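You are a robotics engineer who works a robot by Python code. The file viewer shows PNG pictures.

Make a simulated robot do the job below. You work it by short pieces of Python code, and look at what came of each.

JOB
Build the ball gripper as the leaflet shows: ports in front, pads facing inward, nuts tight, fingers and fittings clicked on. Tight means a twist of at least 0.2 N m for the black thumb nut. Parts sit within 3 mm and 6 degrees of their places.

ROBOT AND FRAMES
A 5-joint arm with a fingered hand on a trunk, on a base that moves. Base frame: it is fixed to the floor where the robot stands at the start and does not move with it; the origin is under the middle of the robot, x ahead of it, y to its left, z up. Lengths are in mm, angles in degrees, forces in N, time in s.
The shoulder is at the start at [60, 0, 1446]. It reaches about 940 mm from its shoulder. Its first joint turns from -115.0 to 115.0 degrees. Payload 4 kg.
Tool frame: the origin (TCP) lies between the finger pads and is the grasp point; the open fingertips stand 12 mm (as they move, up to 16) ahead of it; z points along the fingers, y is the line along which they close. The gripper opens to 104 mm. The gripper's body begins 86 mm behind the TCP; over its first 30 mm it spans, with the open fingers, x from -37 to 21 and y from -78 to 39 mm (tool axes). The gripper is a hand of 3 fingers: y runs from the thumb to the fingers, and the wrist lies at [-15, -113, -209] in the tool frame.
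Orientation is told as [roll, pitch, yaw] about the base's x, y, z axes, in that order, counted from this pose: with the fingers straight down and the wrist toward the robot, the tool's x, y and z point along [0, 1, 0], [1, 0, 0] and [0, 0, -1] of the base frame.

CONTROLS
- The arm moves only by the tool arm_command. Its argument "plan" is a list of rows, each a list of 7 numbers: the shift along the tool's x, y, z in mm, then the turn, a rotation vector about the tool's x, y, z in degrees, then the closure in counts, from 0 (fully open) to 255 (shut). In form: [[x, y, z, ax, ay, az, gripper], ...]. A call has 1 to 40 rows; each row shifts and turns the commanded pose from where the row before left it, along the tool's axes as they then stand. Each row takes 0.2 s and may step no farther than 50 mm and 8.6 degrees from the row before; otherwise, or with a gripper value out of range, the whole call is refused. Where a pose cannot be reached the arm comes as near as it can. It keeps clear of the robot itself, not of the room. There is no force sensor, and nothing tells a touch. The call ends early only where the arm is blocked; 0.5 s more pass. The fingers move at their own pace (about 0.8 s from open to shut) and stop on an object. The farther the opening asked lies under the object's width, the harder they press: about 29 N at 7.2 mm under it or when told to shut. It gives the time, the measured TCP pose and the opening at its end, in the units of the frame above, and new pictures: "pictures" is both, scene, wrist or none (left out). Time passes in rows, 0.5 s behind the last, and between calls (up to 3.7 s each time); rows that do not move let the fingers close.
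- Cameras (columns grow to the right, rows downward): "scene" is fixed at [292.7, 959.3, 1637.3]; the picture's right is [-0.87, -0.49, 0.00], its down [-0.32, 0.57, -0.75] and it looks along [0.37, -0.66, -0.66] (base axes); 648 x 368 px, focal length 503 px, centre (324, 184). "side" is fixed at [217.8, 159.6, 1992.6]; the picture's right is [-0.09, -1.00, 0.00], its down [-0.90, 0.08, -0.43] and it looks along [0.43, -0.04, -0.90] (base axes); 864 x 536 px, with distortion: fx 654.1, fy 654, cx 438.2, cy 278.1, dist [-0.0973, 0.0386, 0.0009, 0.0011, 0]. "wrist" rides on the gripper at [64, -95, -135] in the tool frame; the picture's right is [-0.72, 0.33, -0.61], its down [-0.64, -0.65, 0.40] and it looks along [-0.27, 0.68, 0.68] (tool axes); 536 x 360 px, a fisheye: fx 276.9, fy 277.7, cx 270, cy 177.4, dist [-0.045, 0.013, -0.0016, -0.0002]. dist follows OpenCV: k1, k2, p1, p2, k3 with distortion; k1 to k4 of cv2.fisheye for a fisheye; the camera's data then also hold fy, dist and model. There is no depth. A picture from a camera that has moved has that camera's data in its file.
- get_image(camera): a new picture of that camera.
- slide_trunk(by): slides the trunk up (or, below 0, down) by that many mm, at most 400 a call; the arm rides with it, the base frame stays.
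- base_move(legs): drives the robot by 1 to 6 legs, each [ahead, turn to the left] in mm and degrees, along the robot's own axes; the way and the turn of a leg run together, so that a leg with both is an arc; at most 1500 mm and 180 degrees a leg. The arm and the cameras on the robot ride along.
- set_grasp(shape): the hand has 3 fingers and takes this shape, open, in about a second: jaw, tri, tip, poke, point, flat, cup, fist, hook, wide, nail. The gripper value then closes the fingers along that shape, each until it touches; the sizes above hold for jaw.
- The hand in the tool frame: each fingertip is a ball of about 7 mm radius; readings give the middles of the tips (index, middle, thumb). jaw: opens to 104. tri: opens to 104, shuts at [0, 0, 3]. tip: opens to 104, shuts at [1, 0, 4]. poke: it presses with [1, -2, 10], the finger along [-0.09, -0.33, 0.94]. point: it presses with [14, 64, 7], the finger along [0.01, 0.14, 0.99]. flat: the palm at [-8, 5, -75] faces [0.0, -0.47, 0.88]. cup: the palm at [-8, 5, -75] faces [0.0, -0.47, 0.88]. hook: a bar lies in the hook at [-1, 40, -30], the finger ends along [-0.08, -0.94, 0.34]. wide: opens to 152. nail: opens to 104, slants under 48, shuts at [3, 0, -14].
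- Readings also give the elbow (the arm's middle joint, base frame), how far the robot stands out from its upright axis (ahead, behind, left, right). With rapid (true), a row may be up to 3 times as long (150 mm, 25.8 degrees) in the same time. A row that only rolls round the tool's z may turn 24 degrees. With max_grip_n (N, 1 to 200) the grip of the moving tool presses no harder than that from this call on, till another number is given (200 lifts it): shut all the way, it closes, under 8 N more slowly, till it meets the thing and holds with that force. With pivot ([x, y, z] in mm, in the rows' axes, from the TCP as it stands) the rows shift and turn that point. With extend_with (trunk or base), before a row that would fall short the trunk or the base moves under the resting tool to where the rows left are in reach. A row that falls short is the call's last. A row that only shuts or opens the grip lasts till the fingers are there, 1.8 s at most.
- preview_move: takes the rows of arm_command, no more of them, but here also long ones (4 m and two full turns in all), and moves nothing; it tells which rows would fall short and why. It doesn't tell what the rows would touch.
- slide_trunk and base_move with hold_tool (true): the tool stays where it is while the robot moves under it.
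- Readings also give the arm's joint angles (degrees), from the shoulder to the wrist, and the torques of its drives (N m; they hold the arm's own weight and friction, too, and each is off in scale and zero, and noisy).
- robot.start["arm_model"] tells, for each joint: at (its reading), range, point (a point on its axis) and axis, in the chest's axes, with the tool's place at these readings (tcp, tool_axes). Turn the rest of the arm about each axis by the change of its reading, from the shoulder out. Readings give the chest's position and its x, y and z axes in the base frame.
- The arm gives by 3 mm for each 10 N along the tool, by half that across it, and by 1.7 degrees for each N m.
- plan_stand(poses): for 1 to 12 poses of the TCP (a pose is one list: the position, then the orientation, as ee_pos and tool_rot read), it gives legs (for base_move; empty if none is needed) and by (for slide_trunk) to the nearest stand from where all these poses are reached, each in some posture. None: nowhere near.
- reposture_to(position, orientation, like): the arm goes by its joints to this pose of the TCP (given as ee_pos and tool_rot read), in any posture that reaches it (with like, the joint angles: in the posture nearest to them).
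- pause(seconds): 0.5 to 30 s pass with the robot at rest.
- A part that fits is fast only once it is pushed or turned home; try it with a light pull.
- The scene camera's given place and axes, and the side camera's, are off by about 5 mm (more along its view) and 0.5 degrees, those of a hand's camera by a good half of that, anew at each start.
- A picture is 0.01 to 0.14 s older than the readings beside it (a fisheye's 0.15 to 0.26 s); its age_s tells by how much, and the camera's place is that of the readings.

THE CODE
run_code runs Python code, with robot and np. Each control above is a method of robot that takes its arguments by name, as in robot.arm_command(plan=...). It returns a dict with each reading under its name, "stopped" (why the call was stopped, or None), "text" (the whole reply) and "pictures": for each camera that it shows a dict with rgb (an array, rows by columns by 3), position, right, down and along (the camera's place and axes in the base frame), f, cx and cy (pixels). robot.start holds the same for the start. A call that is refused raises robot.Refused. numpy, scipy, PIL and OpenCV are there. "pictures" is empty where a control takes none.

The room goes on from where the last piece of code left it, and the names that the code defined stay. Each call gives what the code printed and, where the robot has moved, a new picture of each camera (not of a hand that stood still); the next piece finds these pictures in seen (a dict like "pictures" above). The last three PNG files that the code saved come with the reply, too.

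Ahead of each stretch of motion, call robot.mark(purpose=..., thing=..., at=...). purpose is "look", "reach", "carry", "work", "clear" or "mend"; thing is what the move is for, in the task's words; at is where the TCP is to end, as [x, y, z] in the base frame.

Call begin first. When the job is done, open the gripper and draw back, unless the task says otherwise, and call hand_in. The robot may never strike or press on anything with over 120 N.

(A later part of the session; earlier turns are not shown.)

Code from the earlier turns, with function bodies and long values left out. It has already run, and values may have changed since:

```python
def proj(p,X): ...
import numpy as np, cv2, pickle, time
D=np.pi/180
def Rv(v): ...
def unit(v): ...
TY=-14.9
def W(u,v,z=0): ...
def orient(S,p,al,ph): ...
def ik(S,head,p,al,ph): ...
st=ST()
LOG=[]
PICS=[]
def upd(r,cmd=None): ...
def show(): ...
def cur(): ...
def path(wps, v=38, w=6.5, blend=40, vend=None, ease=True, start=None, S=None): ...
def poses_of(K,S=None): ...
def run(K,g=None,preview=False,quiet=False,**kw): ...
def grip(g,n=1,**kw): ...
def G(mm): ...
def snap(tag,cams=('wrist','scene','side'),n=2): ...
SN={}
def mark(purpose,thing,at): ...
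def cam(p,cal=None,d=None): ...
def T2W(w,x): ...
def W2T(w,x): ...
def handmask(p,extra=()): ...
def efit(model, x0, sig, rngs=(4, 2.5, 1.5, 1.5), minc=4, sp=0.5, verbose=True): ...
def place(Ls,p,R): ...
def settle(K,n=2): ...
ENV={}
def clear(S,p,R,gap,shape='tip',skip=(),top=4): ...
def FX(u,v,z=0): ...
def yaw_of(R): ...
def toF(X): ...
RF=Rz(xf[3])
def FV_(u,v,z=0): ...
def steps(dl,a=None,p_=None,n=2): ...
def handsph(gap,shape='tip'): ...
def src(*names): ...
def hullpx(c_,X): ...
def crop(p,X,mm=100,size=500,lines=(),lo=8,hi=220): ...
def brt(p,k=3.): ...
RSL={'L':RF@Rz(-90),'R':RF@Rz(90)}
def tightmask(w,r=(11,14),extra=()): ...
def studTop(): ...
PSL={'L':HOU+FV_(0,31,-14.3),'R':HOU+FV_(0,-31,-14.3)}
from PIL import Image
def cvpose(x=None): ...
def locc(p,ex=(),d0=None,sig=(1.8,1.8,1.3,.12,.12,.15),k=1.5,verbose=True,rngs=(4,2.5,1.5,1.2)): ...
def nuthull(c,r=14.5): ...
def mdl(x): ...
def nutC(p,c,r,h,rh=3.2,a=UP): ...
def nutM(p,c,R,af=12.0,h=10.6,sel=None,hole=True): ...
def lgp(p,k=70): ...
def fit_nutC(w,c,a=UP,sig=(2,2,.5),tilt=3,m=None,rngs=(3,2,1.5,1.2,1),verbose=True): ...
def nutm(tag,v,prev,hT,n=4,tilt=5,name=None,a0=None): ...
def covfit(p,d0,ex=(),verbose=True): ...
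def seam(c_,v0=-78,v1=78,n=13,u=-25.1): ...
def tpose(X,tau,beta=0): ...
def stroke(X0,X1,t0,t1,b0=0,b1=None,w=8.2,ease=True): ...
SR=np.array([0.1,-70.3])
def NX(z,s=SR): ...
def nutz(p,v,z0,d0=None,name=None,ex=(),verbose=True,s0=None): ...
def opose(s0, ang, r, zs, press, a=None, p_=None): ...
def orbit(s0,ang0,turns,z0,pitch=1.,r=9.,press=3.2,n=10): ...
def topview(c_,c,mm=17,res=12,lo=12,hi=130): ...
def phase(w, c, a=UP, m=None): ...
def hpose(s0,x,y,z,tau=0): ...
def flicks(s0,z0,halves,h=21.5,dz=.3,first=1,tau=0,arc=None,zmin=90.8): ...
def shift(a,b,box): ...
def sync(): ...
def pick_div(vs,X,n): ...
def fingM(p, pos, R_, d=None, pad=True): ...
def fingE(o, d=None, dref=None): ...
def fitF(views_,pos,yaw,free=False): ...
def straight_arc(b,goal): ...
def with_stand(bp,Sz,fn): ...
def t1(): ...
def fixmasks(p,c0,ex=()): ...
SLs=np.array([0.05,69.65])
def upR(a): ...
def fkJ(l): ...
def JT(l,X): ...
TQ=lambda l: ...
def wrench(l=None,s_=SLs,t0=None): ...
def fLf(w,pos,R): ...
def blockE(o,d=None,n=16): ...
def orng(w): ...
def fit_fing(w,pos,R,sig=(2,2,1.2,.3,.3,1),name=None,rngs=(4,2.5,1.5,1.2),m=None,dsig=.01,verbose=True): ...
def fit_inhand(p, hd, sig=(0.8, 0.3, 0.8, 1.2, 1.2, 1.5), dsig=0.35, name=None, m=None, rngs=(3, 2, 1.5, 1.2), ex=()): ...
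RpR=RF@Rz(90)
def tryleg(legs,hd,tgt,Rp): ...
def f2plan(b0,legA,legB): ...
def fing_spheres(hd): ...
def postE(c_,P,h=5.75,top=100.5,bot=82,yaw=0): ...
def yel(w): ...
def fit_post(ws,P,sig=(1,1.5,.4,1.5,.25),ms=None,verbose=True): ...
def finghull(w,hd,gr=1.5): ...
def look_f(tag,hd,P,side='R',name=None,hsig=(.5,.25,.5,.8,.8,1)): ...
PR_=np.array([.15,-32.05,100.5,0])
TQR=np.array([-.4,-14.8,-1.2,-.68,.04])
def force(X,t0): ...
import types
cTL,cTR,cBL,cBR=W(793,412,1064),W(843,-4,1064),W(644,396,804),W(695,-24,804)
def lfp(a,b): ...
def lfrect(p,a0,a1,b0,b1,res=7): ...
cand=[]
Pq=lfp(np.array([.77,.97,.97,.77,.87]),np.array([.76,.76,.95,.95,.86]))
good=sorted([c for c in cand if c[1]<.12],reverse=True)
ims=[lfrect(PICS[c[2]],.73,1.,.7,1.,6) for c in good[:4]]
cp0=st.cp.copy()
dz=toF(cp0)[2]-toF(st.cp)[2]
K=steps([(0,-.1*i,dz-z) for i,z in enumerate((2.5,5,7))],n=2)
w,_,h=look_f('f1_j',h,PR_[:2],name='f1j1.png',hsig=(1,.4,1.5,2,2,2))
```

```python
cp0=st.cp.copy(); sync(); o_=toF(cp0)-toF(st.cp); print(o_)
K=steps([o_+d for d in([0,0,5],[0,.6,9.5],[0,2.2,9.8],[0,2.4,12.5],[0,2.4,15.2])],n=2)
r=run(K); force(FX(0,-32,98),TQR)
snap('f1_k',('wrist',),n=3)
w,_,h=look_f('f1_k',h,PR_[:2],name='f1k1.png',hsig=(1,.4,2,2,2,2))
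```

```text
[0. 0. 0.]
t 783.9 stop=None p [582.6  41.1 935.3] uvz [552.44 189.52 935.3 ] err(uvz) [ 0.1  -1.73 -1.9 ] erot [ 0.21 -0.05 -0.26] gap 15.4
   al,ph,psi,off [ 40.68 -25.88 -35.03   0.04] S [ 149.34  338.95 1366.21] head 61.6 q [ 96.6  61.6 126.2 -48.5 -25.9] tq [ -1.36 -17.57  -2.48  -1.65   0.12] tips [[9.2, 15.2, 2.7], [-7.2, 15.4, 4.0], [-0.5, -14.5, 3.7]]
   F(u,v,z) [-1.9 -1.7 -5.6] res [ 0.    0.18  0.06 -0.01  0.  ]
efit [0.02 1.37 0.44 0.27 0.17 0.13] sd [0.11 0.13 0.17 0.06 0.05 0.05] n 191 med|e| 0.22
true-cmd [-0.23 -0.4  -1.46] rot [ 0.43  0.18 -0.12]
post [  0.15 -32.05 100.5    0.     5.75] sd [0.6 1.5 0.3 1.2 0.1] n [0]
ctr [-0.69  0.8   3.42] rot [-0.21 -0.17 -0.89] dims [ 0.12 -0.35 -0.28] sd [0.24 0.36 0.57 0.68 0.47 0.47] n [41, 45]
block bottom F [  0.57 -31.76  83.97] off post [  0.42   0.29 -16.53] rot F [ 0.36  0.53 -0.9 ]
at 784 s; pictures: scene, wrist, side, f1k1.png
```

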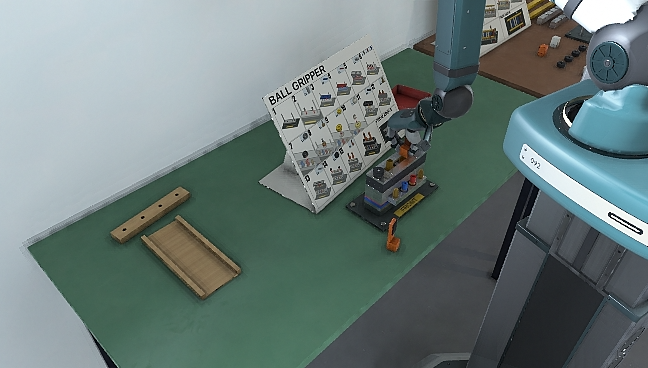

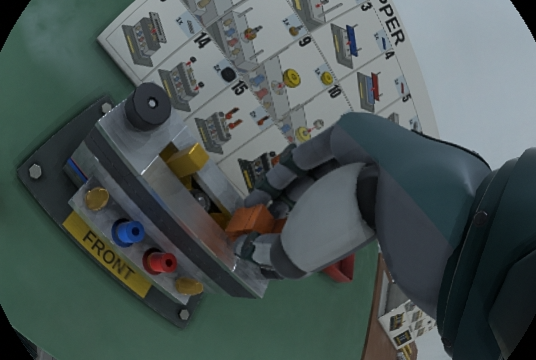

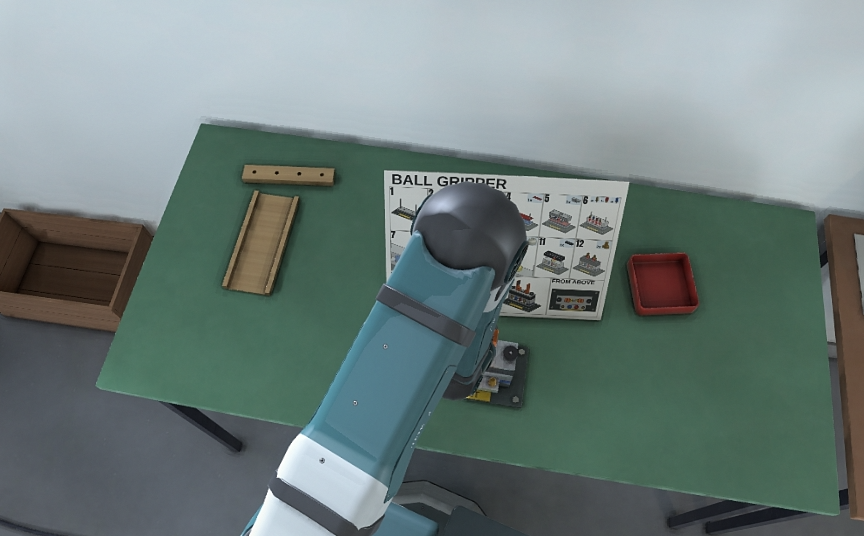

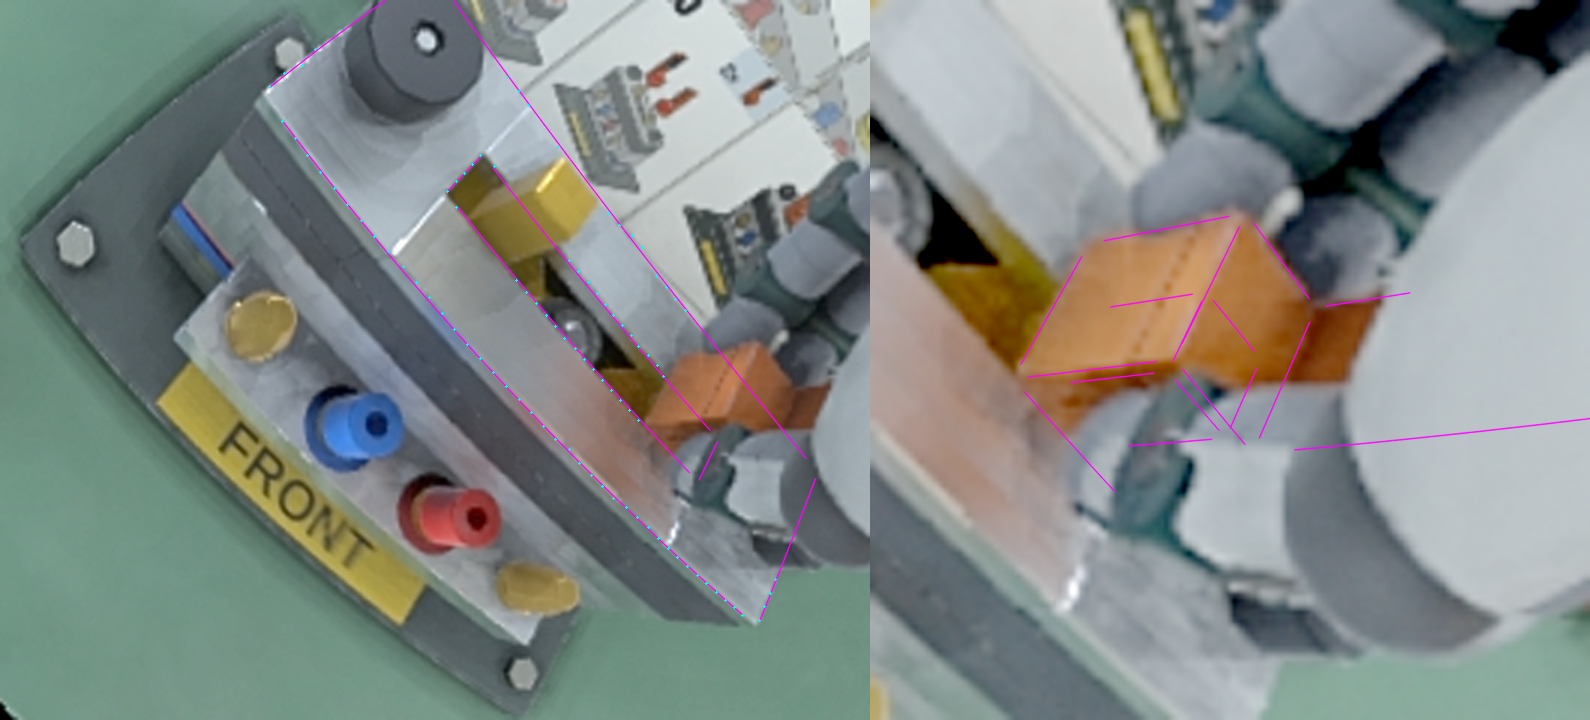

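```python
def nut_multi(tags,s0,z0=95.3,free=True):
    ws=[cam(SN[t]['wrist']) for t in tags]; qs=[lgp(w) for w in ws]; ms=[tightmask(w,r=(11,16)) for w in ws]; c0_=FX(*s0,z0)
    x=efit(lambda x:[(q,nutC(w,c0_+RF@x[:3]+RF@x[4+3*i:7+3*i],12.25+x[3],10.4),m) for i,(w,q,m) in enumerate(zip(ws,qs,ms))],np.zeros(4+3*len(ws)),np.r_[1,1,2,.3,[.25]*3*len(ws)],rngs=(3,2,1.5,1.2,1),verbose=False,minc=2)
    print(tags,'top',(np.r_[s0,z0]+x[:3]).round(2),'r',12.25+x[3],'sd',efit.sd[:4].round(2),[int(d_[2].sum()) for d_ in efit.dat]); return ws,c0_+RF@x[:3]
ws,c=nut_multi(['nL_c','nL_d','f1_e','f1_f','f1_g'],SLs)
ims=[crop(w,c-[0,0,7],20,500,lines=efit.M[i][1],lo=8,hi=160) for i,w in enumerate(ws)]
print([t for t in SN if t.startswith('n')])
Image.fromarray(np.vstack([np.hstack(ims[:3]),np.hstack([crop(w,c-[0,0,7],20,500,lo=8,hi=160) for w in ws[:3]])])).save('nLh1.png')
src('nutC')
```

```text
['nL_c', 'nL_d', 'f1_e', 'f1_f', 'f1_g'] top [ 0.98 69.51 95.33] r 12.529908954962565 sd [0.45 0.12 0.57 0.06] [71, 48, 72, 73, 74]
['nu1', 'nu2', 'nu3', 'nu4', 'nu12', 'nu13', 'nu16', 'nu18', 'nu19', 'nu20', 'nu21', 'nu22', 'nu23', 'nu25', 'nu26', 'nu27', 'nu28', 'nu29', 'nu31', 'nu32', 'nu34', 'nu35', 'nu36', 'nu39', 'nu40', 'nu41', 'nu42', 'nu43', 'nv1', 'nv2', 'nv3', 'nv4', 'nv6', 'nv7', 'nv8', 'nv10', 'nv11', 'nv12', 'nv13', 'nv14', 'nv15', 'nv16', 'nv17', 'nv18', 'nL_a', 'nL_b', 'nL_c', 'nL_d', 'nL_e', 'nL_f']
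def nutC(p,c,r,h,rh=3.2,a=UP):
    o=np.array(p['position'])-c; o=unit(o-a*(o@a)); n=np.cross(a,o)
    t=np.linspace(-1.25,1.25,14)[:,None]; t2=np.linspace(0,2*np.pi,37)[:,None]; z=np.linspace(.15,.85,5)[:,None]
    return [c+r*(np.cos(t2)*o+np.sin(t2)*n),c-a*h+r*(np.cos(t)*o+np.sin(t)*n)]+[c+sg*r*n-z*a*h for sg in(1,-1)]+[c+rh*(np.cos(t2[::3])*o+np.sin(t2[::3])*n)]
at 784 s; pictures: nLh1.png
```

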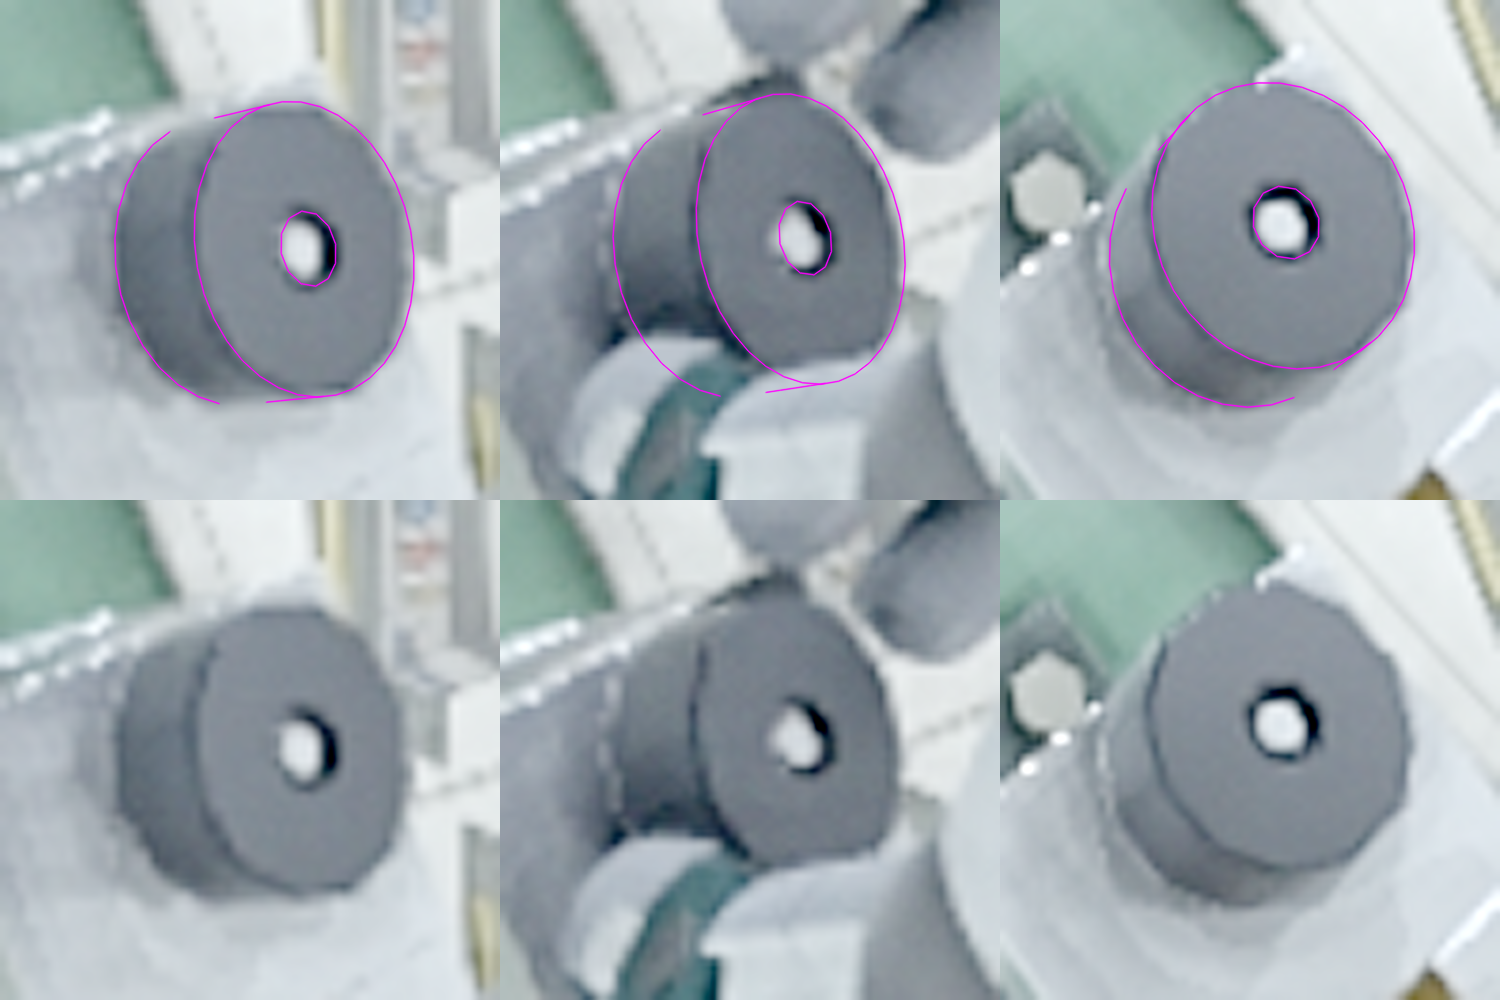

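```python
ws2,c2=nut_multi(['nu42','nu43'],SR) if True else None
ims=[crop(w,c2-[0,0,7],20,500,lo=8,hi=160) for w in ws2]+[crop(cam(SN['nL_e']['wrist']),c-[0,0,7],20,500,lo=8,hi=160)]
Image.fromarray(np.hstack(ims)).save('nRh1.png')
print([ (t,toF(SN[t]['wrist']['tp']).round(0)) for t in('nu40','nu41','nu42','nu43')])
```

```text
['nu42', 'nu43'] top [  0.5  -69.91  95.28] r 12.464385800494764 sd [0.5  0.53 1.21 0.1 ] [38, 63]
[('nu40', array([ -1., -69.,  94.])), ('nu41', array([  2., -69.,  93.])), ('nu42', array([  8., -71.,  94.])), ('nu43', array([ -1., -71., 148.]))]
at 784 s; pictures: nRh1.png
```

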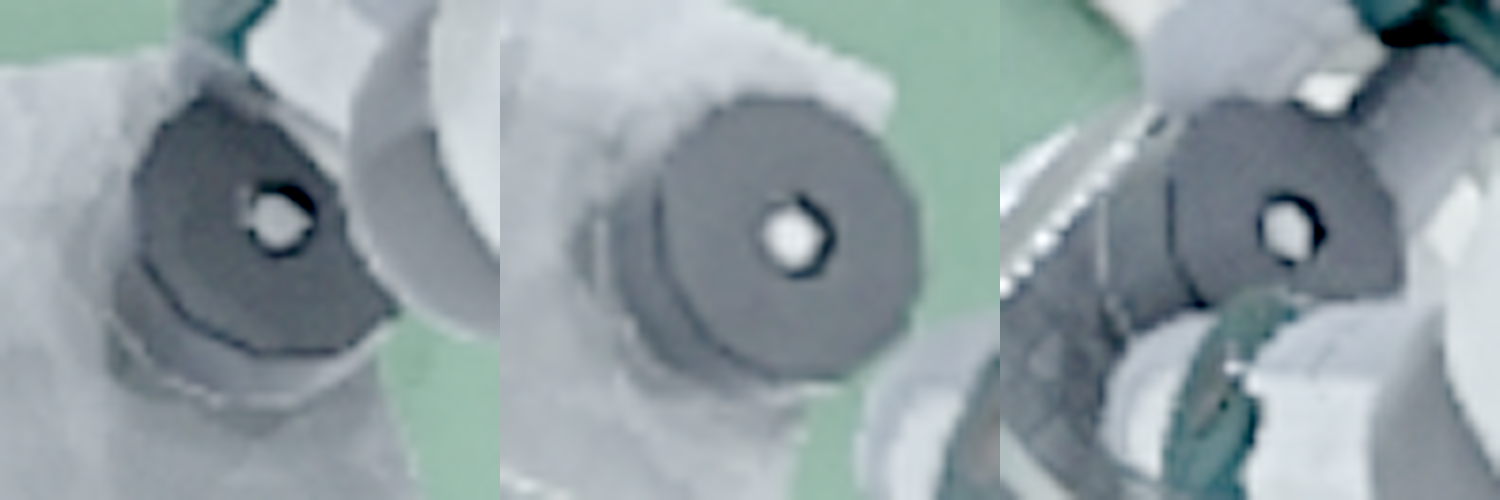

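```python
src('findsrc','src')
import linecache
ks=[k for k in linecache.cache if not k.startswith('/')]; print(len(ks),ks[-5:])
```

```text
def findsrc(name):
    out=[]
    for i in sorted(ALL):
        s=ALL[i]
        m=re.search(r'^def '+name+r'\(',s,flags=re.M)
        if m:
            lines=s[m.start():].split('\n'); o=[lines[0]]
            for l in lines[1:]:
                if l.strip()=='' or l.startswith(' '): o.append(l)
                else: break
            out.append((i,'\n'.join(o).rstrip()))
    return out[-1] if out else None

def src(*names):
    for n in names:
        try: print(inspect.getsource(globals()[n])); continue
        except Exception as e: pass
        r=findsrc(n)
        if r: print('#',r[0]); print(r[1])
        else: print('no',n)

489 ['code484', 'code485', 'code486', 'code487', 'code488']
at 784 s; pictures: none, as the robot has not moved
```

```python
HELD=None
ENV.pop('postR',None)
ENV['fRblock']=(FX(0,-31.6,95),RF,np.array([11.2,11.2,12.2])); ENV['fRblade']=(FX(0,-37.5,134),RF,np.array([11.2,5.3,27.5]))
cp0=st.cp.copy(); sync(); o_=toF(cp0)-toF(st.cp); print(o_)
k0=cur(); kn=k0.copy(); kn[:3]+=FV_(*(o_+[0,.6,-4.2]))
TP=np.array([.5,.3,3.6]); BIAS=np.array([0,.3,2.2])
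kh=tpose(NX(109,SR),-13,0); kg=tpose(NX(90.8,SR),-8,0)
K=path([(kh[:3],kh[3],kh[4])],v=14,start=kn)
for k in K: p_,R_=poses_of([k])[0]; print(toF(k[:3]).round(1),clear(st.S,p_,R_,44,'tri',('table',),3)[0])
p_,R_=poses_of([kh])[0]; print('open',clear(st.S,p_,R_,104,'tip',('table',),3)[0],clear(st.S,p_,R_,104,'tri',('table',),3)[0])
for t in(-8,0,8,15):
    k=tpose(NX(90.8,SR),t,0); p_,R_=poses_of([k])[0]; print(t,round(yaw_of(R_)-TY),clear(st.S,p_,R_,24,'tip',('table','nutR'),3)[0],ik(st.S,st.head,k[:3],k[3],k[4])['q'].round())
```

```text
[0. 0. 0.]
[  0.1 -35.  100.7] [(6.7, 'stack', 'index'), (9.7, 'fRblock', 'thumb'), (10.9, 'fRblade', 'middle')]
[ -0.  -46.5 103.9] [(9.3, 'nutR', 'middle'), (9.7, 'stack', 'index'), (9.9, 'fRblade', 'thumb')]
[ -0.1 -58.4 107.1] [(7.3, 'fRblade', 'thumb'), (9.9, 'nutR', 'index'), (12.9, 'stack', 'index')]
[ -0.1 -66.3 109.3] [(7.3, 'fRblade', 'thumb'), (10.6, 'nutR', 'index'), (15.0, 'stack', 'index')]
[ -0.1 -70.2 110.4] [(7.3, 'fRblade', 'thumb'), (11.0, 'nutR', 'index'), (16.1, 'stack', 'index')]
open [(11.6, 'fRblade', 'thumb'), (33.4, 'stack', 'index'), (38.9, 'nutR', 'index')] [(11.6, 'fRblade', 'thumb'), (33.4, 'stack', 'index'), (38.6, 'nutR', 'middle')]
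-8 -15 [(-1.3, 'stack', 'index'), (1.7, 'fRblade', 'thumb'), (12.9, 'fRblock', 'thumb')] [102.  62. 122. -42. -13.]
0 -27 [(-1.3, 'stack', 'index'), (2.1, 'fRblade', 'thumb'), (9.6, 'fRblock', 'thumb')] [104.  62. 122. -41.  -0.]
8 -39 [(-1.4, 'stack', 'thumb'), (2.8, 'fRblade', 'thumb'), (6.0, 'fRblock', 'thumb')] [105.  63. 122. -43.  13.]
15 -48 [(-1.4, 'stack', 'thumb'), (3.0, 'fRblock', 'thumb'), (3.8, 'fRblade', 'thumb')] [105.  64. 123. -47.  24.]
at 784 s; pictures: scene, wrist, side
```

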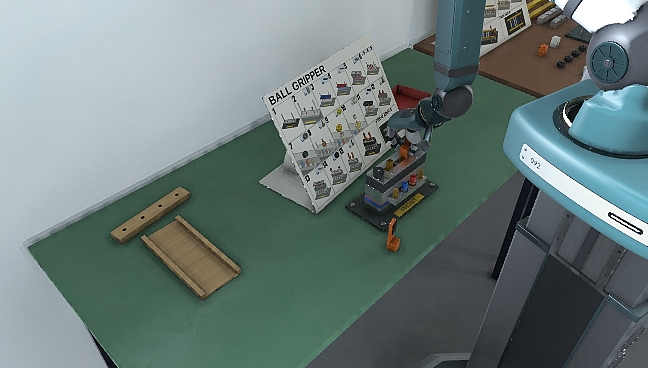

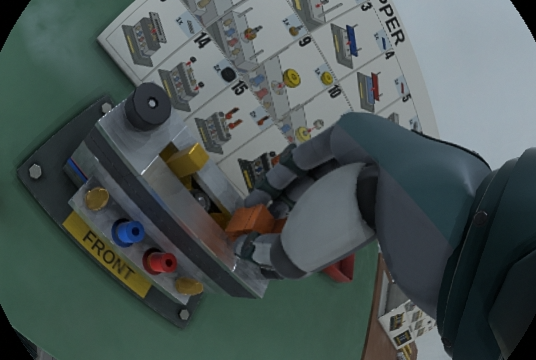

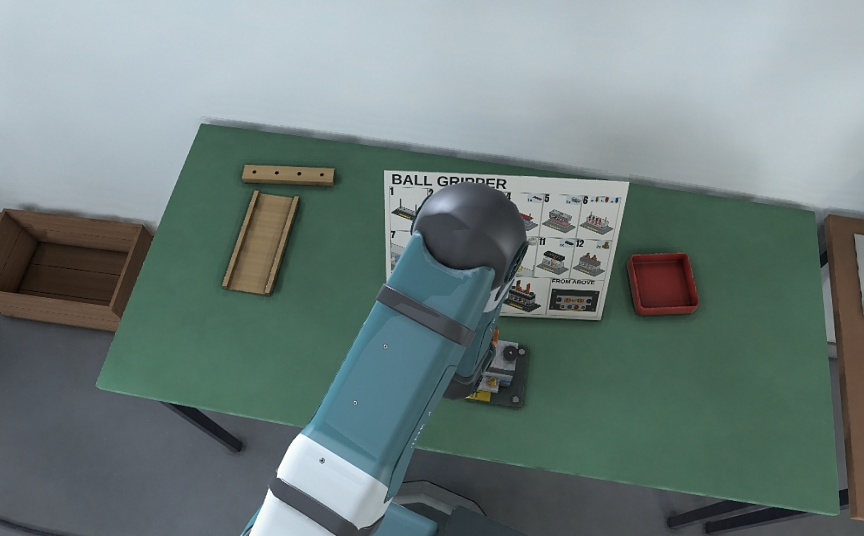

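```python
src('_hs0')
print(handsph(20,'tip')['thumb'].round(1))
for t in(-20,-14,-8,0):
    for b in(0,-3,-6):
        k=tpose(NX(90.8,SR),t,b); p_,R_=poses_of([k])[0]; print(t,b,round(yaw_of(R_)-TY),clear(st.S,p_,R_,20,'tip',('table','nutR','stack'),2)[0])
```

```text
no _hs0
[[  0.  -18.    4.    9. ]
 [  0.5 -20.6  -0.8   9.2]
 [  1.  -23.2  -5.5   9.5]
 [  1.5 -25.9 -10.2   9.8]
 [  2.  -28.5 -15.   10. ]
 [  3.  -30.8 -20.8  10.5]
 [  4.  -33.  -26.5  11. ]
 [  5.  -35.2 -32.2  11.5]
 [  6.  -37.5 -38.   12. ]
 [  6.2 -37.1 -43.   13.2]
 [  6.5 -36.8 -48.   14.5]
 [  6.8 -36.4 -53.   15.8]
 [  7.  -36.  -58.   17. ]
 [  6.  -34.5 -64.   16.5]
 [  5.  -33.  -70.   16. ]
 [  4.  -31.5 -76.   15.5]
 [  3.  -30.  -82.   15. ]]
-20 0 0 [(-1.2, 'fRblade', 'palm'), (13.5, 'fRblock', 'index')]
-20 -3 -1 [(-1.8, 'fRblade', 'palm'), (13.7, 'fRblock', 'index')]
-20 -6 -3 [(-2.8, 'fRblade', 'palm'), (13.8, 'fRblock', 'index')]
-14 0 -7 [(2.2, 'fRblade', 'thumb'), (14.0, 'fRblock', 'thumb')]
-14 -3 -8 [(2.8, 'fRblade', 'palm'), (14.0, 'fRblock', 'thumb')]
-14 -6 -9 [(1.6, 'fRblade', 'palm'), (14.1, 'fRblock', 'thumb')]
-8 0 -15 [(1.5, 'fRblade', 'thumb'), (12.1, 'fRblock', 'thumb')]
-8 -3 -16 [(4.3, 'fRblade', 'thumb'), (12.1, 'fRblock', 'thumb')]
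-8 -6 -17 [(7.3, 'fRblade', 'thumb'), (12.3, 'fRblock', 'thumb')]
0 0 -27 [(1.9, 'fRblade', 'thumb'), (9.1, 'fRblock', 'thumb')]
0 -3 -27 [(4.3, 'fRblade', 'thumb'), (9.3, 'fRblock', 'thumb')]
0 -6 -27 [(6.7, 'fRblade', 'thumb'), (9.4, 'fRblock', 'thumb')]
at 784 s; pictures: none, as the robot has not moved
```

```python
kh=tpose(NX(109,SR),-8,-4); kg=tpose(NX(90.6,SR),-6,-4)
K=path([(kh[:3],kh[3],kh[4])],v=14,start=kn)
for k in K: p_,R_=poses_of([k])[0]; print(toF(k[:3]).round(1),clear(st.S,p_,R_,44,'tri',('table',),2)[0])
mark('clear','orange finger',kh[:3])
r=run(np.array([kn]*3),g=[255,255,255],quiet=True); force(FX(0,-32,98),TQR)
Kall=np.vstack([[cur()]*3,K]); r=run(Kall,g=[G(46)]*len(Kall))
snap('f1_l',('wrist','scene'),n=2)
```

```text
[  0.  -35.  100.7] [(7.0, 'stack', 'index'), (9.7, 'fRblock', 'thumb')]
[ -0.1 -46.6 103.9] [(8.7, 'nutR', 'middle'), (9.7, 'fRblock', 'thumb')]
[ -0.3 -58.5 107.1] [(8.5, 'fRblade', 'thumb'), (9.1, 'nutR', 'middle')]
[ -0.4 -66.5 109.3] [(8.8, 'fRblade', 'thumb'), (9.7, 'nutR', 'thumb')]
[ -0.4 -70.4 110.4] [(8.7, 'fRblade', 'thumb'), (9.9, 'nutR', 'thumb')]
   F(u,v,z) [-2.1 -1.5  0.4] res [ 0.14 -0.29 -0.09  0.02  0.03]
t 787.7 stop=None p [572.5   3.6 945. ] uvz [552.32 150.69 945.  ] err(uvz) [0.49 0.03 0.71] erot [ 0.07 -0.12 -0.19] gap 46.7
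   al,ph,psi,off [ 41.75 -11.83 -40.92  -0.04] S [ 149.62  339.03 1366.81] head 61.6 q [102.6  60.3 125.2 -47.2 -11.9] tq [ -0.07 -15.09  -1.29  -0.77   0.06] tips [[9.2, 30.4, 3.8], [-7.9, 30.6, 3.8], [0.1, -31.5, 3.1]]
at 788 s; pictures: scene, wrist, side
```

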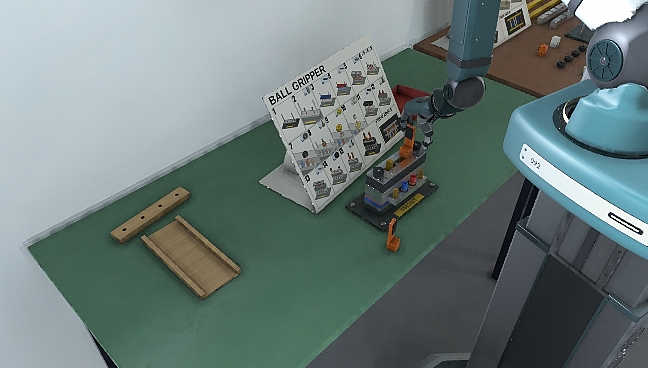

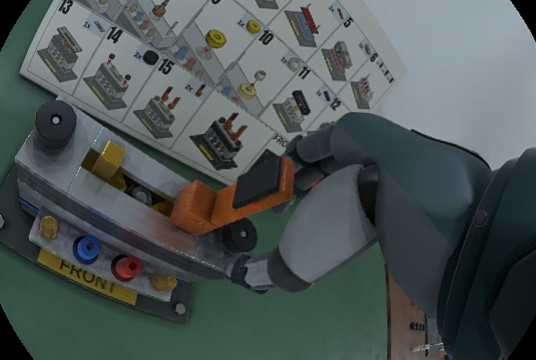

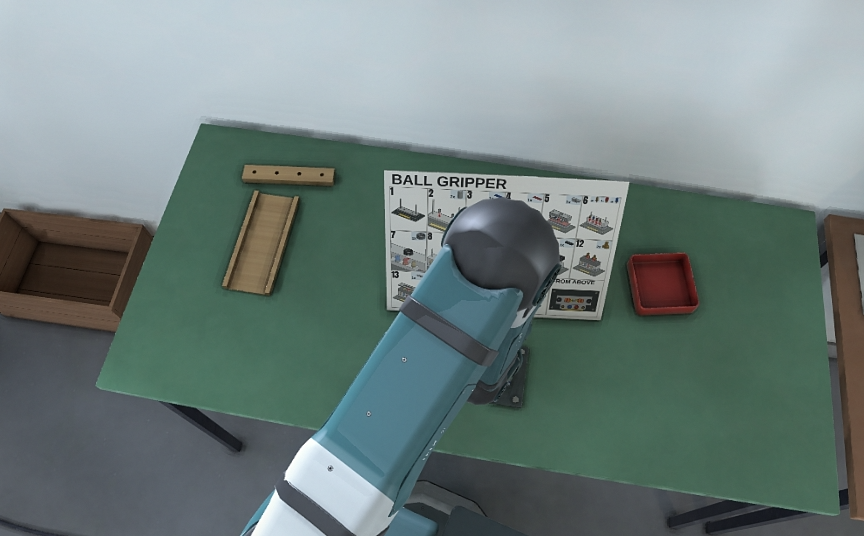

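```python
def fullhull(pos,R,gr=2):
    P=np.array([[x,y,z] for x in(-11-gr,11+gr) for y in(-11-gr,11+gr) for z in(-gr,24+gr)]); Q=np.array([[x,y,z] for x in(-11-gr,0+gr) for y in(-11-gr,11+gr) for z in(20,78+gr)])
    return [[P@R.T+pos],[Q@R.T+pos]]
FRP=(FX(0,-31.5,83),RpR)
def locd(tag,extra=(),verbose=True):
    p=SN[tag]['wrist']; p.pop('d',None)
    d0=np.r_[(p['cp']-p['tp'])*.6+FV_(0,.3,1.2),np.array([.3,.15,.1])]
    w=locc(p,fullhull(*FRP)+[nuthull(FX(0,70,95.5))]+list(extra),d0=d0,verbose=False,sig=(1.6,1.6,1.2,.12,.12,.15))
    if verbose: print('true-cmd',(toF(w['tp'])-toF(w['cp'])).round(2),'n',[int(d_[2].sum()) for d_ in efit.dat])
    return w
def fit_standing(ws,pos,R,name=None,ms=None):
    ms=[tightmask(w,r=(9,15)) for w in ws] if ms is None else ms; os_=[(w['position']-pos)@R for w in ws]; qs=[brt(w,1.5) for w in ws]
    def dense(L): return [np.linspace(l[0],l[-1],2*len(l)) for l in L]
    mk_=lambda x:(pos+RF@x[:3],Rv(RF@x[3:]*D)@R)
    x=efit(lambda x:[(q,place(dense(fingE(o)),*mk_(x)),m) for q,o,m in zip(qs,os_,ms)],np.zeros(6),(.5,2,1,1.5,1.5,2),rngs=(4,2.5,1.5,1.2),verbose=False,minc=3)
    P2,R2=mk_(x); print('finger at F',toF(P2).round(2),'rot',x[3:].round(2),'sd',efit.sd.round(2),[int(d_[2].sum()) for d_ in efit.dat])
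    if name: Image.fromarray(np.hstack([crop(w,pos+[0,0,40],55,700,lines=efit.M[i][1],lo=10,hi=200) for i,w in enumerate(ws)])).save(name)
    return P2,R2
w=locd('f1_l'); P2,R2=fit_standing([w],*FRP,name='f1l1.png')
m=tightmask(w,r=(9,14),extra=[hullpx(w,e_) for e_ in fullhull(P2,R2,1)])
c,a_=fit_nutC(w,FX(*SR,95.3),sig=(.35,.35,1),tilt=1,m=m); print(phase(w,c,m=m))
c,a_=fit_nutC(w,FX(*SLs,95.3),sig=(.35,.35,1),tilt=1,m=m); print(phase(w,c,m=m))
print(fit_post([w],[.1,30.2]))
```

```text
true-cmd [0.32 1.3  0.56] n [95, 59]
finger at F [  0.26 -31.6   83.19] rot [-0.05  0.97 -2.01] sd [0.13 0.11 0.24 0.22 0.18 0.29] [145]
nutC top F [  0.03 -70.64  95.73] tilt [ 0.29 -0.96  0.  ] tool [ 0.68 -0.44 15.28] sd [0.15 0.3  0.34 0.58 0.78] n 45
(np.float64(9.2), np.float64(0.125), 101, 0.154)
nutC top F [-0.32 69.04 97.56] tilt [0.03 0.34 0.  ] tool [132.85 -39.68  -7.17] sd [0.23 0.08 0.38 0.71 0.53] n 74
(np.float64(17.9), np.float64(0.189), 136, 0.119)
post [  0.08  29.9  100.53  -0.92   6.  ] sd [0.25 0.05 0.39 0.54 0.05] n [69]
[  0.08  29.9  100.53  -0.92]
at 788 s; pictures: f1l1.png
```

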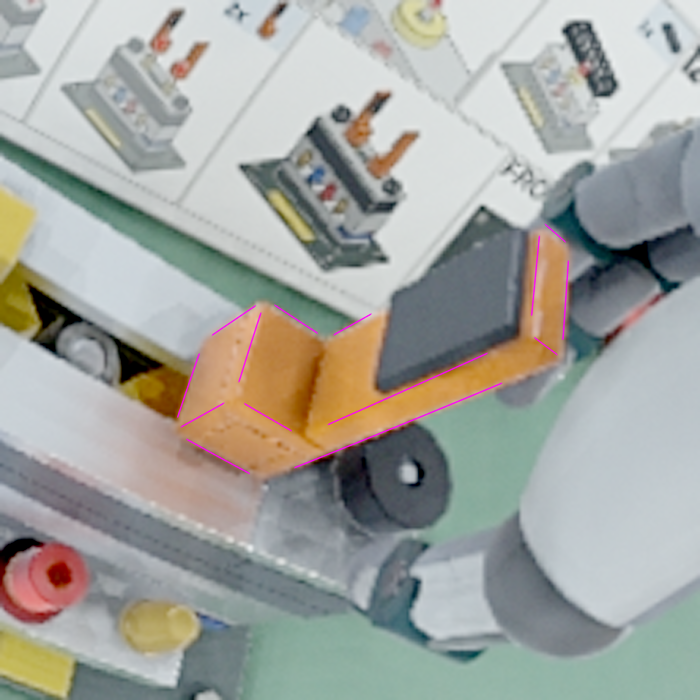

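```python
FRP=(P2,R2)
mark('mend','black thumb nut',kg[:3])
r=robot.set_grasp(shape='tip'); upd(r); st.g=0; show()
BIAS=np.array([.1,.7,1.2]); kg=tpose(NX(90.9,SR),-6,-4)
K=settle(path([(kg[:3],kg[3],kg[4])],v=7),2); print(len(K))
r=run(K,g=[G(60),G(44)]+[G(34)]*(len(K)-2),max_grip_n=200)
TQR=np.array([-.35,-14.9,-1.25,-.70,.04]); wrench(s_=SR,t0=TQR)
snap('nR_a',('wrist',),n=3)
def nutlook(tag,s_,name=None):
    w=locd(tag); m=tightmask(w,r=(6,14),extra=[hullpx(w,e_) for e_ in fullhull(*FRP,1)])
    c,a_=fit_nutC(w,FX(*s_,95.3),sig=(.3,.3,.5),tilt=.5,m=m,verbose=False); m2=tightmask(w,r=(9,14),extra=[hullpx(w,e_) for e_ in fullhull(*FRP,1)])
    print('nut',(toF(c)-np.r_[s_,0]).round(2),'in tool (5 below top)',W2T(w,c-[0,0,5]).round(2),'pinch',(toF(T2W(w,TP))-np.r_[s_,0]).round(2),'phase',phase(w,c,m=m2))
    if name: Image.fromarray(np.hstack([crop(w,c-[0,0,6],26,700,lines=fit_nutC.L,lo=8,hi=170),crop(w,c+[0,0,30],70,700,lo=8,hi=200)])).save(name)
    return w,c
w,c=nutlook('nR_a',SR,'nRa1.png')
```

```text
t 788.6 stop=None p [573.    3.5 944.5] uvz [552.83 150.72 944.5 ] err(uvz) [1.   0.06 0.21] erot [ 0.12  0.07 -0.19] gap 92.8
   al,ph,psi,off [ 41.56 -11.8  -40.86  -0.11] S [ 149.62  339.03 1366.8 ] head 61.6 q [102.6  60.4 125.  -47.1 -12. ] tq [ -0.48 -15.13  -1.66  -0.62   0.04] tips [[0.0, 58.1, 2.0], [-9.3, -2.7, -44.2], [-0.7, -59.5, 2.1]]
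7
t 790.8 stop=None p [570.8   2.7 927.4] uvz [550.91 149.38 927.4 ] err(uvz) [-0.79 -0.78  0.21] erot [-0.09  0.03  0.01] gap 33.1
   al,ph,psi,off [ 41.39  -9.26 -41.42   0.03] S [ 149.6   339.12 1366.7 ] head 61.6 q [102.9  63.5 123.  -47.9  -9.3] tq [ -0.55 -15.14  -1.32  -0.7    0.03] tips [[0.2, 24.3, 3.8], [-9.5, -3.6, -46.5], [-0.5, -24.8, 3.3]]
   F(u,v,z) [-0.2 -0.3 -0.1] twist -0.03 res [-0.   -0.19 -0.06  0.01 -0.  ]
true-cmd [-0.59  0.93  1.65] n [92, 56]
nut [ 0.02 -0.25 95.63] in tool (5 below top) [0.35 1.08 4.4 ] pinch [-0.69  0.24 91.35] phase (np.float64(7.6), np.float64(0.22), 83, 0.157)
at 791 s; pictures: scene, wrist, side, nRa1.png
```

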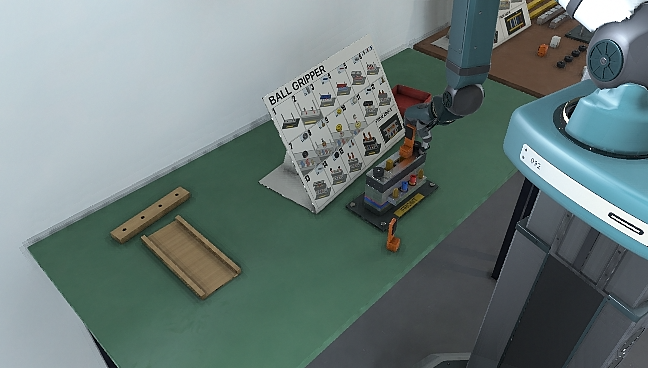

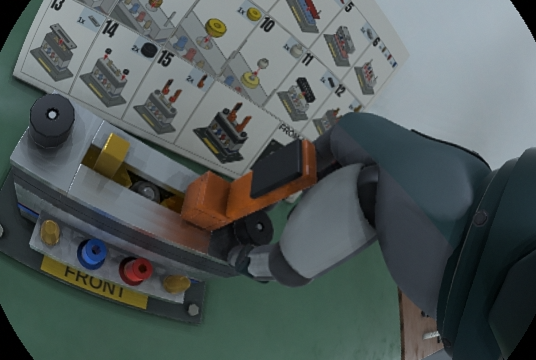

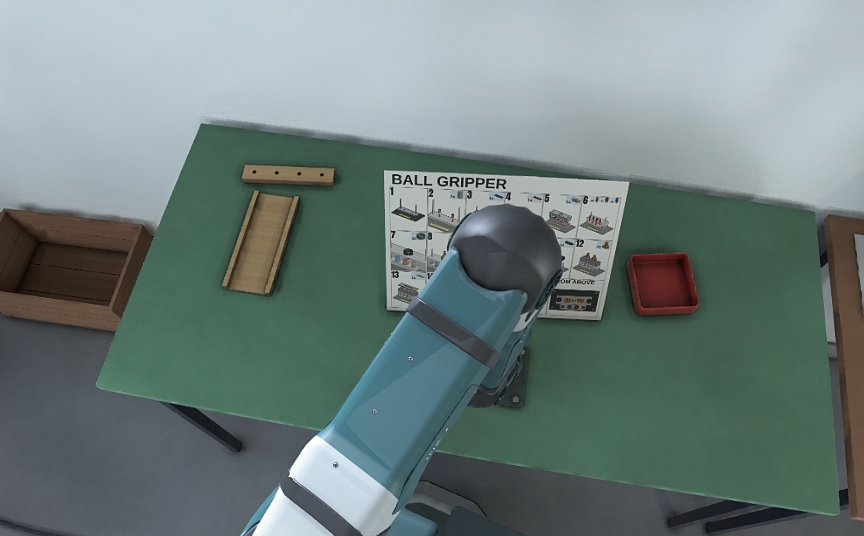

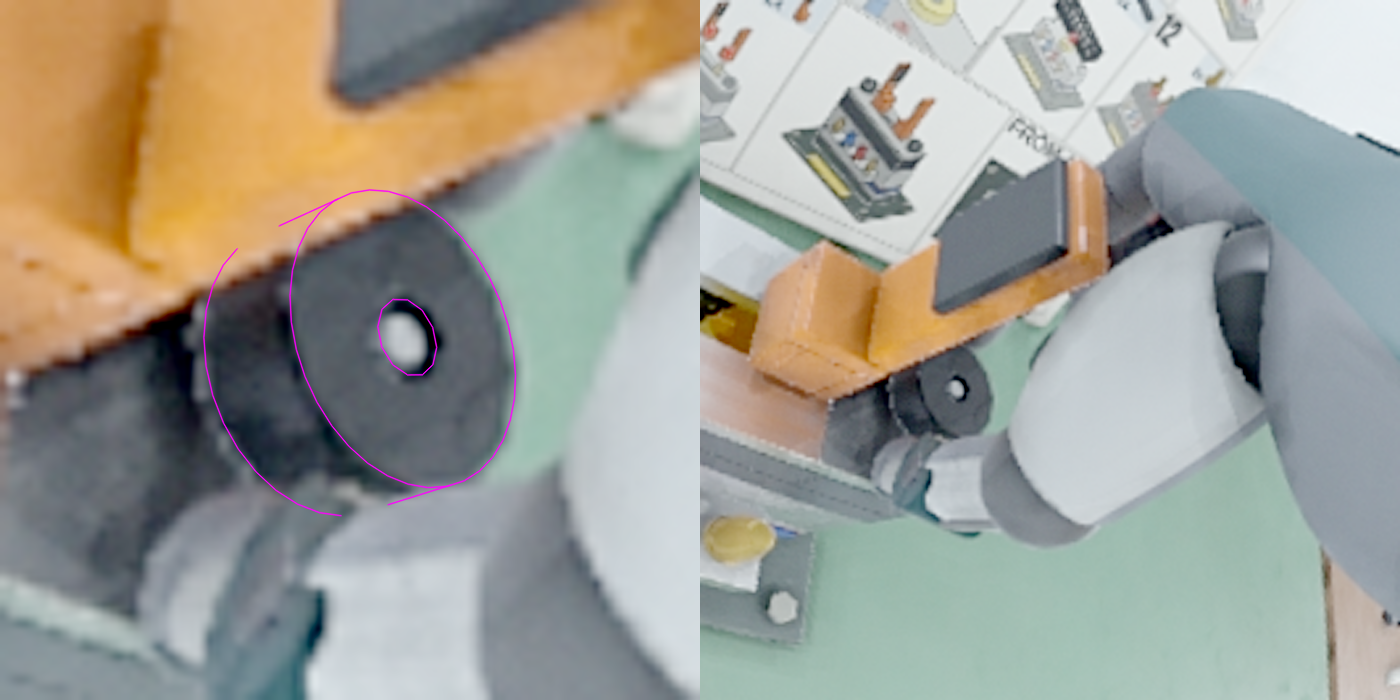

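```python
k=cur(); k[:3]+=FV_(.4,-.2,-.7)
mark('work','black thumb nut',k[:3])
r=run(np.array([k]),g=[G(28)],quiet=True,max_grip_n=200); r=grip(255); TQ1=TQ(LOG[-1]); wrench(s_=SR,t0=TQR); sync()
ex_=st.cR[:,0].copy(); ex_[2]=0; ex_=unit(ex_)
k=cur(); K=np.array([k-np.r_[ex_*s_,0,0] for s_ in(1.2,2.6,3.8)])
r=run(settle(K,1)); x=wrench(s_=SR,t0=TQR); print('F along tool x',(RF@x[:3])@ex_)
snap('nR_b',('wrist',),n=3); w,c=nutlook('nR_b',SR,'nRb1.png')
```

```text
t 792.9 stop=None p [573.2   3.8 925.4] uvz [552.95 151.06 925.4 ] err(uvz) [ 0.85  1.1  -1.09] erot [-0.12 -0.07  0.21] gap 15.8
   al,ph,psi,off [ 41.49  -9.13 -41.06  -0.07] S [ 148.54  339.57 1367.49] head 61.6 q [102.8  63.6 122.9 -48.   -9.3] tq [  0.51 -15.53  -1.43  -0.78   0.01] tips [[1.4, 11.8, 2.1], [-8.6, -2.6, -57.9], [-4.0, -13.1, 2.6]]
   F(u,v,z) [ 0.8  1.6 -0.8] twist 0.05 res [-0.   -0.27 -0.09  0.02 -0.  ]
re-anchored [ 0.76  0.01 -0.04]
t 793.9 stop=None p [572.4   2.4 926.1] uvz [552.54 149.5  926.1 ] err(uvz) [ 0.95  3.11 -0.34] erot [-0.11  0.08  0.4 ] gap 15.6
   al,ph,psi,off [ 41.39  -9.24 -41.49   0.01] S [ 149.79  340.64 1365.85] head 61.7 q [103.1  63.6 122.9 -47.9  -9.2] tq [  2.84 -15.09  -1.07  -0.61  -0.23] tips [[0.6, 12.2, 2.7], [-8.4, -2.0, -59.2], [-2.7, -13.2, 2.2]]
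   F(u,v,z) [ 3.7  6.1 -0.4] twist 0.02 res [-0.   -0.28 -0.09  0.02 -0.  ]
F along tool x 7.027680954873363
true-cmd [0.18 3.51 1.06] n [98, 52]
nut [ 0.17 -0.09 95.6 ] in tool (5 below top) [1.31 0.26 2.93] pinch [-0.04 -0.95 90.02] phase (np.float64(1.0), np.float64(0.231), 33, 0.111)
at 794 s; pictures: scene, wrist, side, nRb1.png
```

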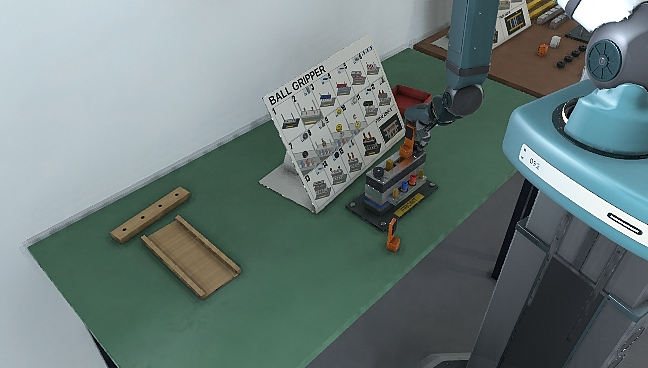

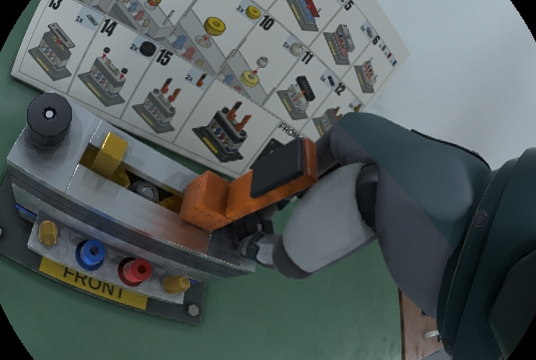

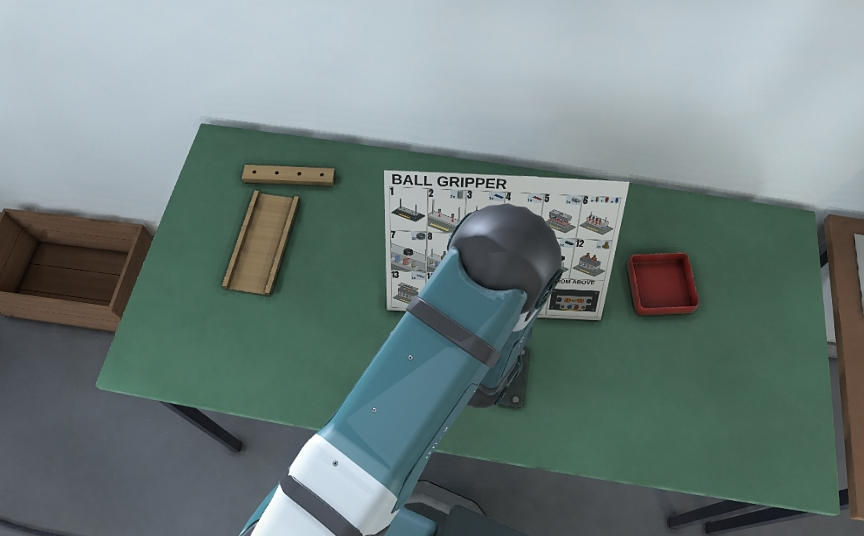

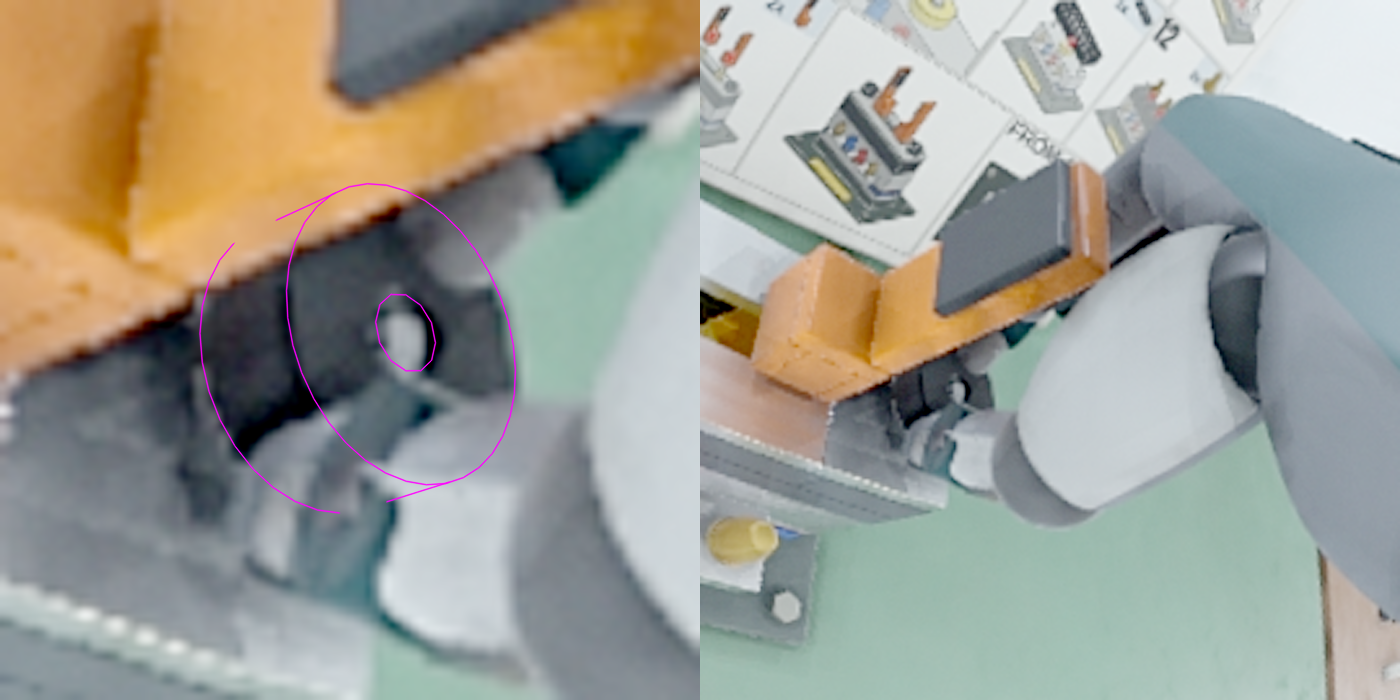

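```python
sync(); k=cur(); Xc=k[:3]+orient(st.S,k[:3],k[3],k[4])[0]@TP; print(toF(Xc))
def rollsteps(Xc,taus,beta,s_,t0,stop=.43,dX=None):
    out=[]
    for i,t in enumerate(taus):
        X=Xc if dX is None else Xc+dX*(i+1)
        r=run(np.array([tpose(X,t,beta)]),quiet=True); l=LOG[-1]
        print('tau',t,'gap',st.gap,'tq',TQ(l),'tips',st.tips[[0,2]].tolist(),end=' '); x=wrench(s_=s_,t0=t0); out.append(x)
        if r['stopped'] or x[3]>stop or st.tips[2,0]<-8.5 or st.tips[:,2][[0,2]].min()<-1.5 or np.abs(x[:3]).max()>22: break
    return np.array(out)
o=rollsteps(Xc,[-4,-1,2,5,8],-4,SR,TQR)
snap('nR_c',('wrist',),n=3); w,c=nutlook('nR_c',SR,'nRc1.png')
```

```text
[ -0.12 -74.78  88.96]
tau -4 gap 15.6 tq [  3.55 -14.98  -0.93  -0.66  -0.21] tips [[0.6, 12.2, 2.7], [-2.7, -13.2, 2.2]]    F(u,v,z) [ 4.5  7.3 -1. ] twist 0.11 res [-0.   -0.01 -0.    0.   -0.  ]
tau -1 gap 15.4 tq [  4.37 -16.04  -1.88  -1.1   -0.24] tips [[2.4, 10.7, 2.1], [-4.1, -12.9, 2.5]]    F(u,v,z) [ 4.1  9.5 -2. ] twist 0.11 res [ 0.    0.05  0.02 -0.    0.  ]
tau 2 gap 14.9 tq [  4.88 -16.2   -1.42  -0.87  -0.32] tips [[2.4, 10.7, 2.1], [-5.9, -12.5, 1.9]]    F(u,v,z) [ 5.8 10.1 -2.4] twist 0.06 res [-0.   -0.45 -0.15  0.03 -0.  ]
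tau 5 gap 14.8 tq [  5.44 -15.24  -0.98  -0.74  -0.21] tips [[1.9, 11.2, 3.4], [-7.1, -12.7, 0.7]]    F(u,v,z) [ 6.6 10.7 -1.6] twist 0.24 res [ 0.  0.  0. -0.  0.]
tau 8 gap 14.9 tq [  5.   -14.7   -0.76  -0.45  -0.18] tips [[1.9, 11.2, 3.4], [-7.3, -11.7, 1.0]]    F(u,v,z) [6.3 9.7 0.2] twist 0.25 res [-0.   -0.33 -0.09  0.02 -0.  ]
true-cmd [2.41 4.49 0.74] n [100, 78]
nut [-0.23 -0.29 95.41] in tool (5 below top) [-1.08 -1.35  2.56] pinch [ 2.14  0.03 89.69] phase (np.float64(8.0), np.float64(0.056), 21, 0.064)
at 797 s; pictures: scene, wrist, side, nRc1.png
```

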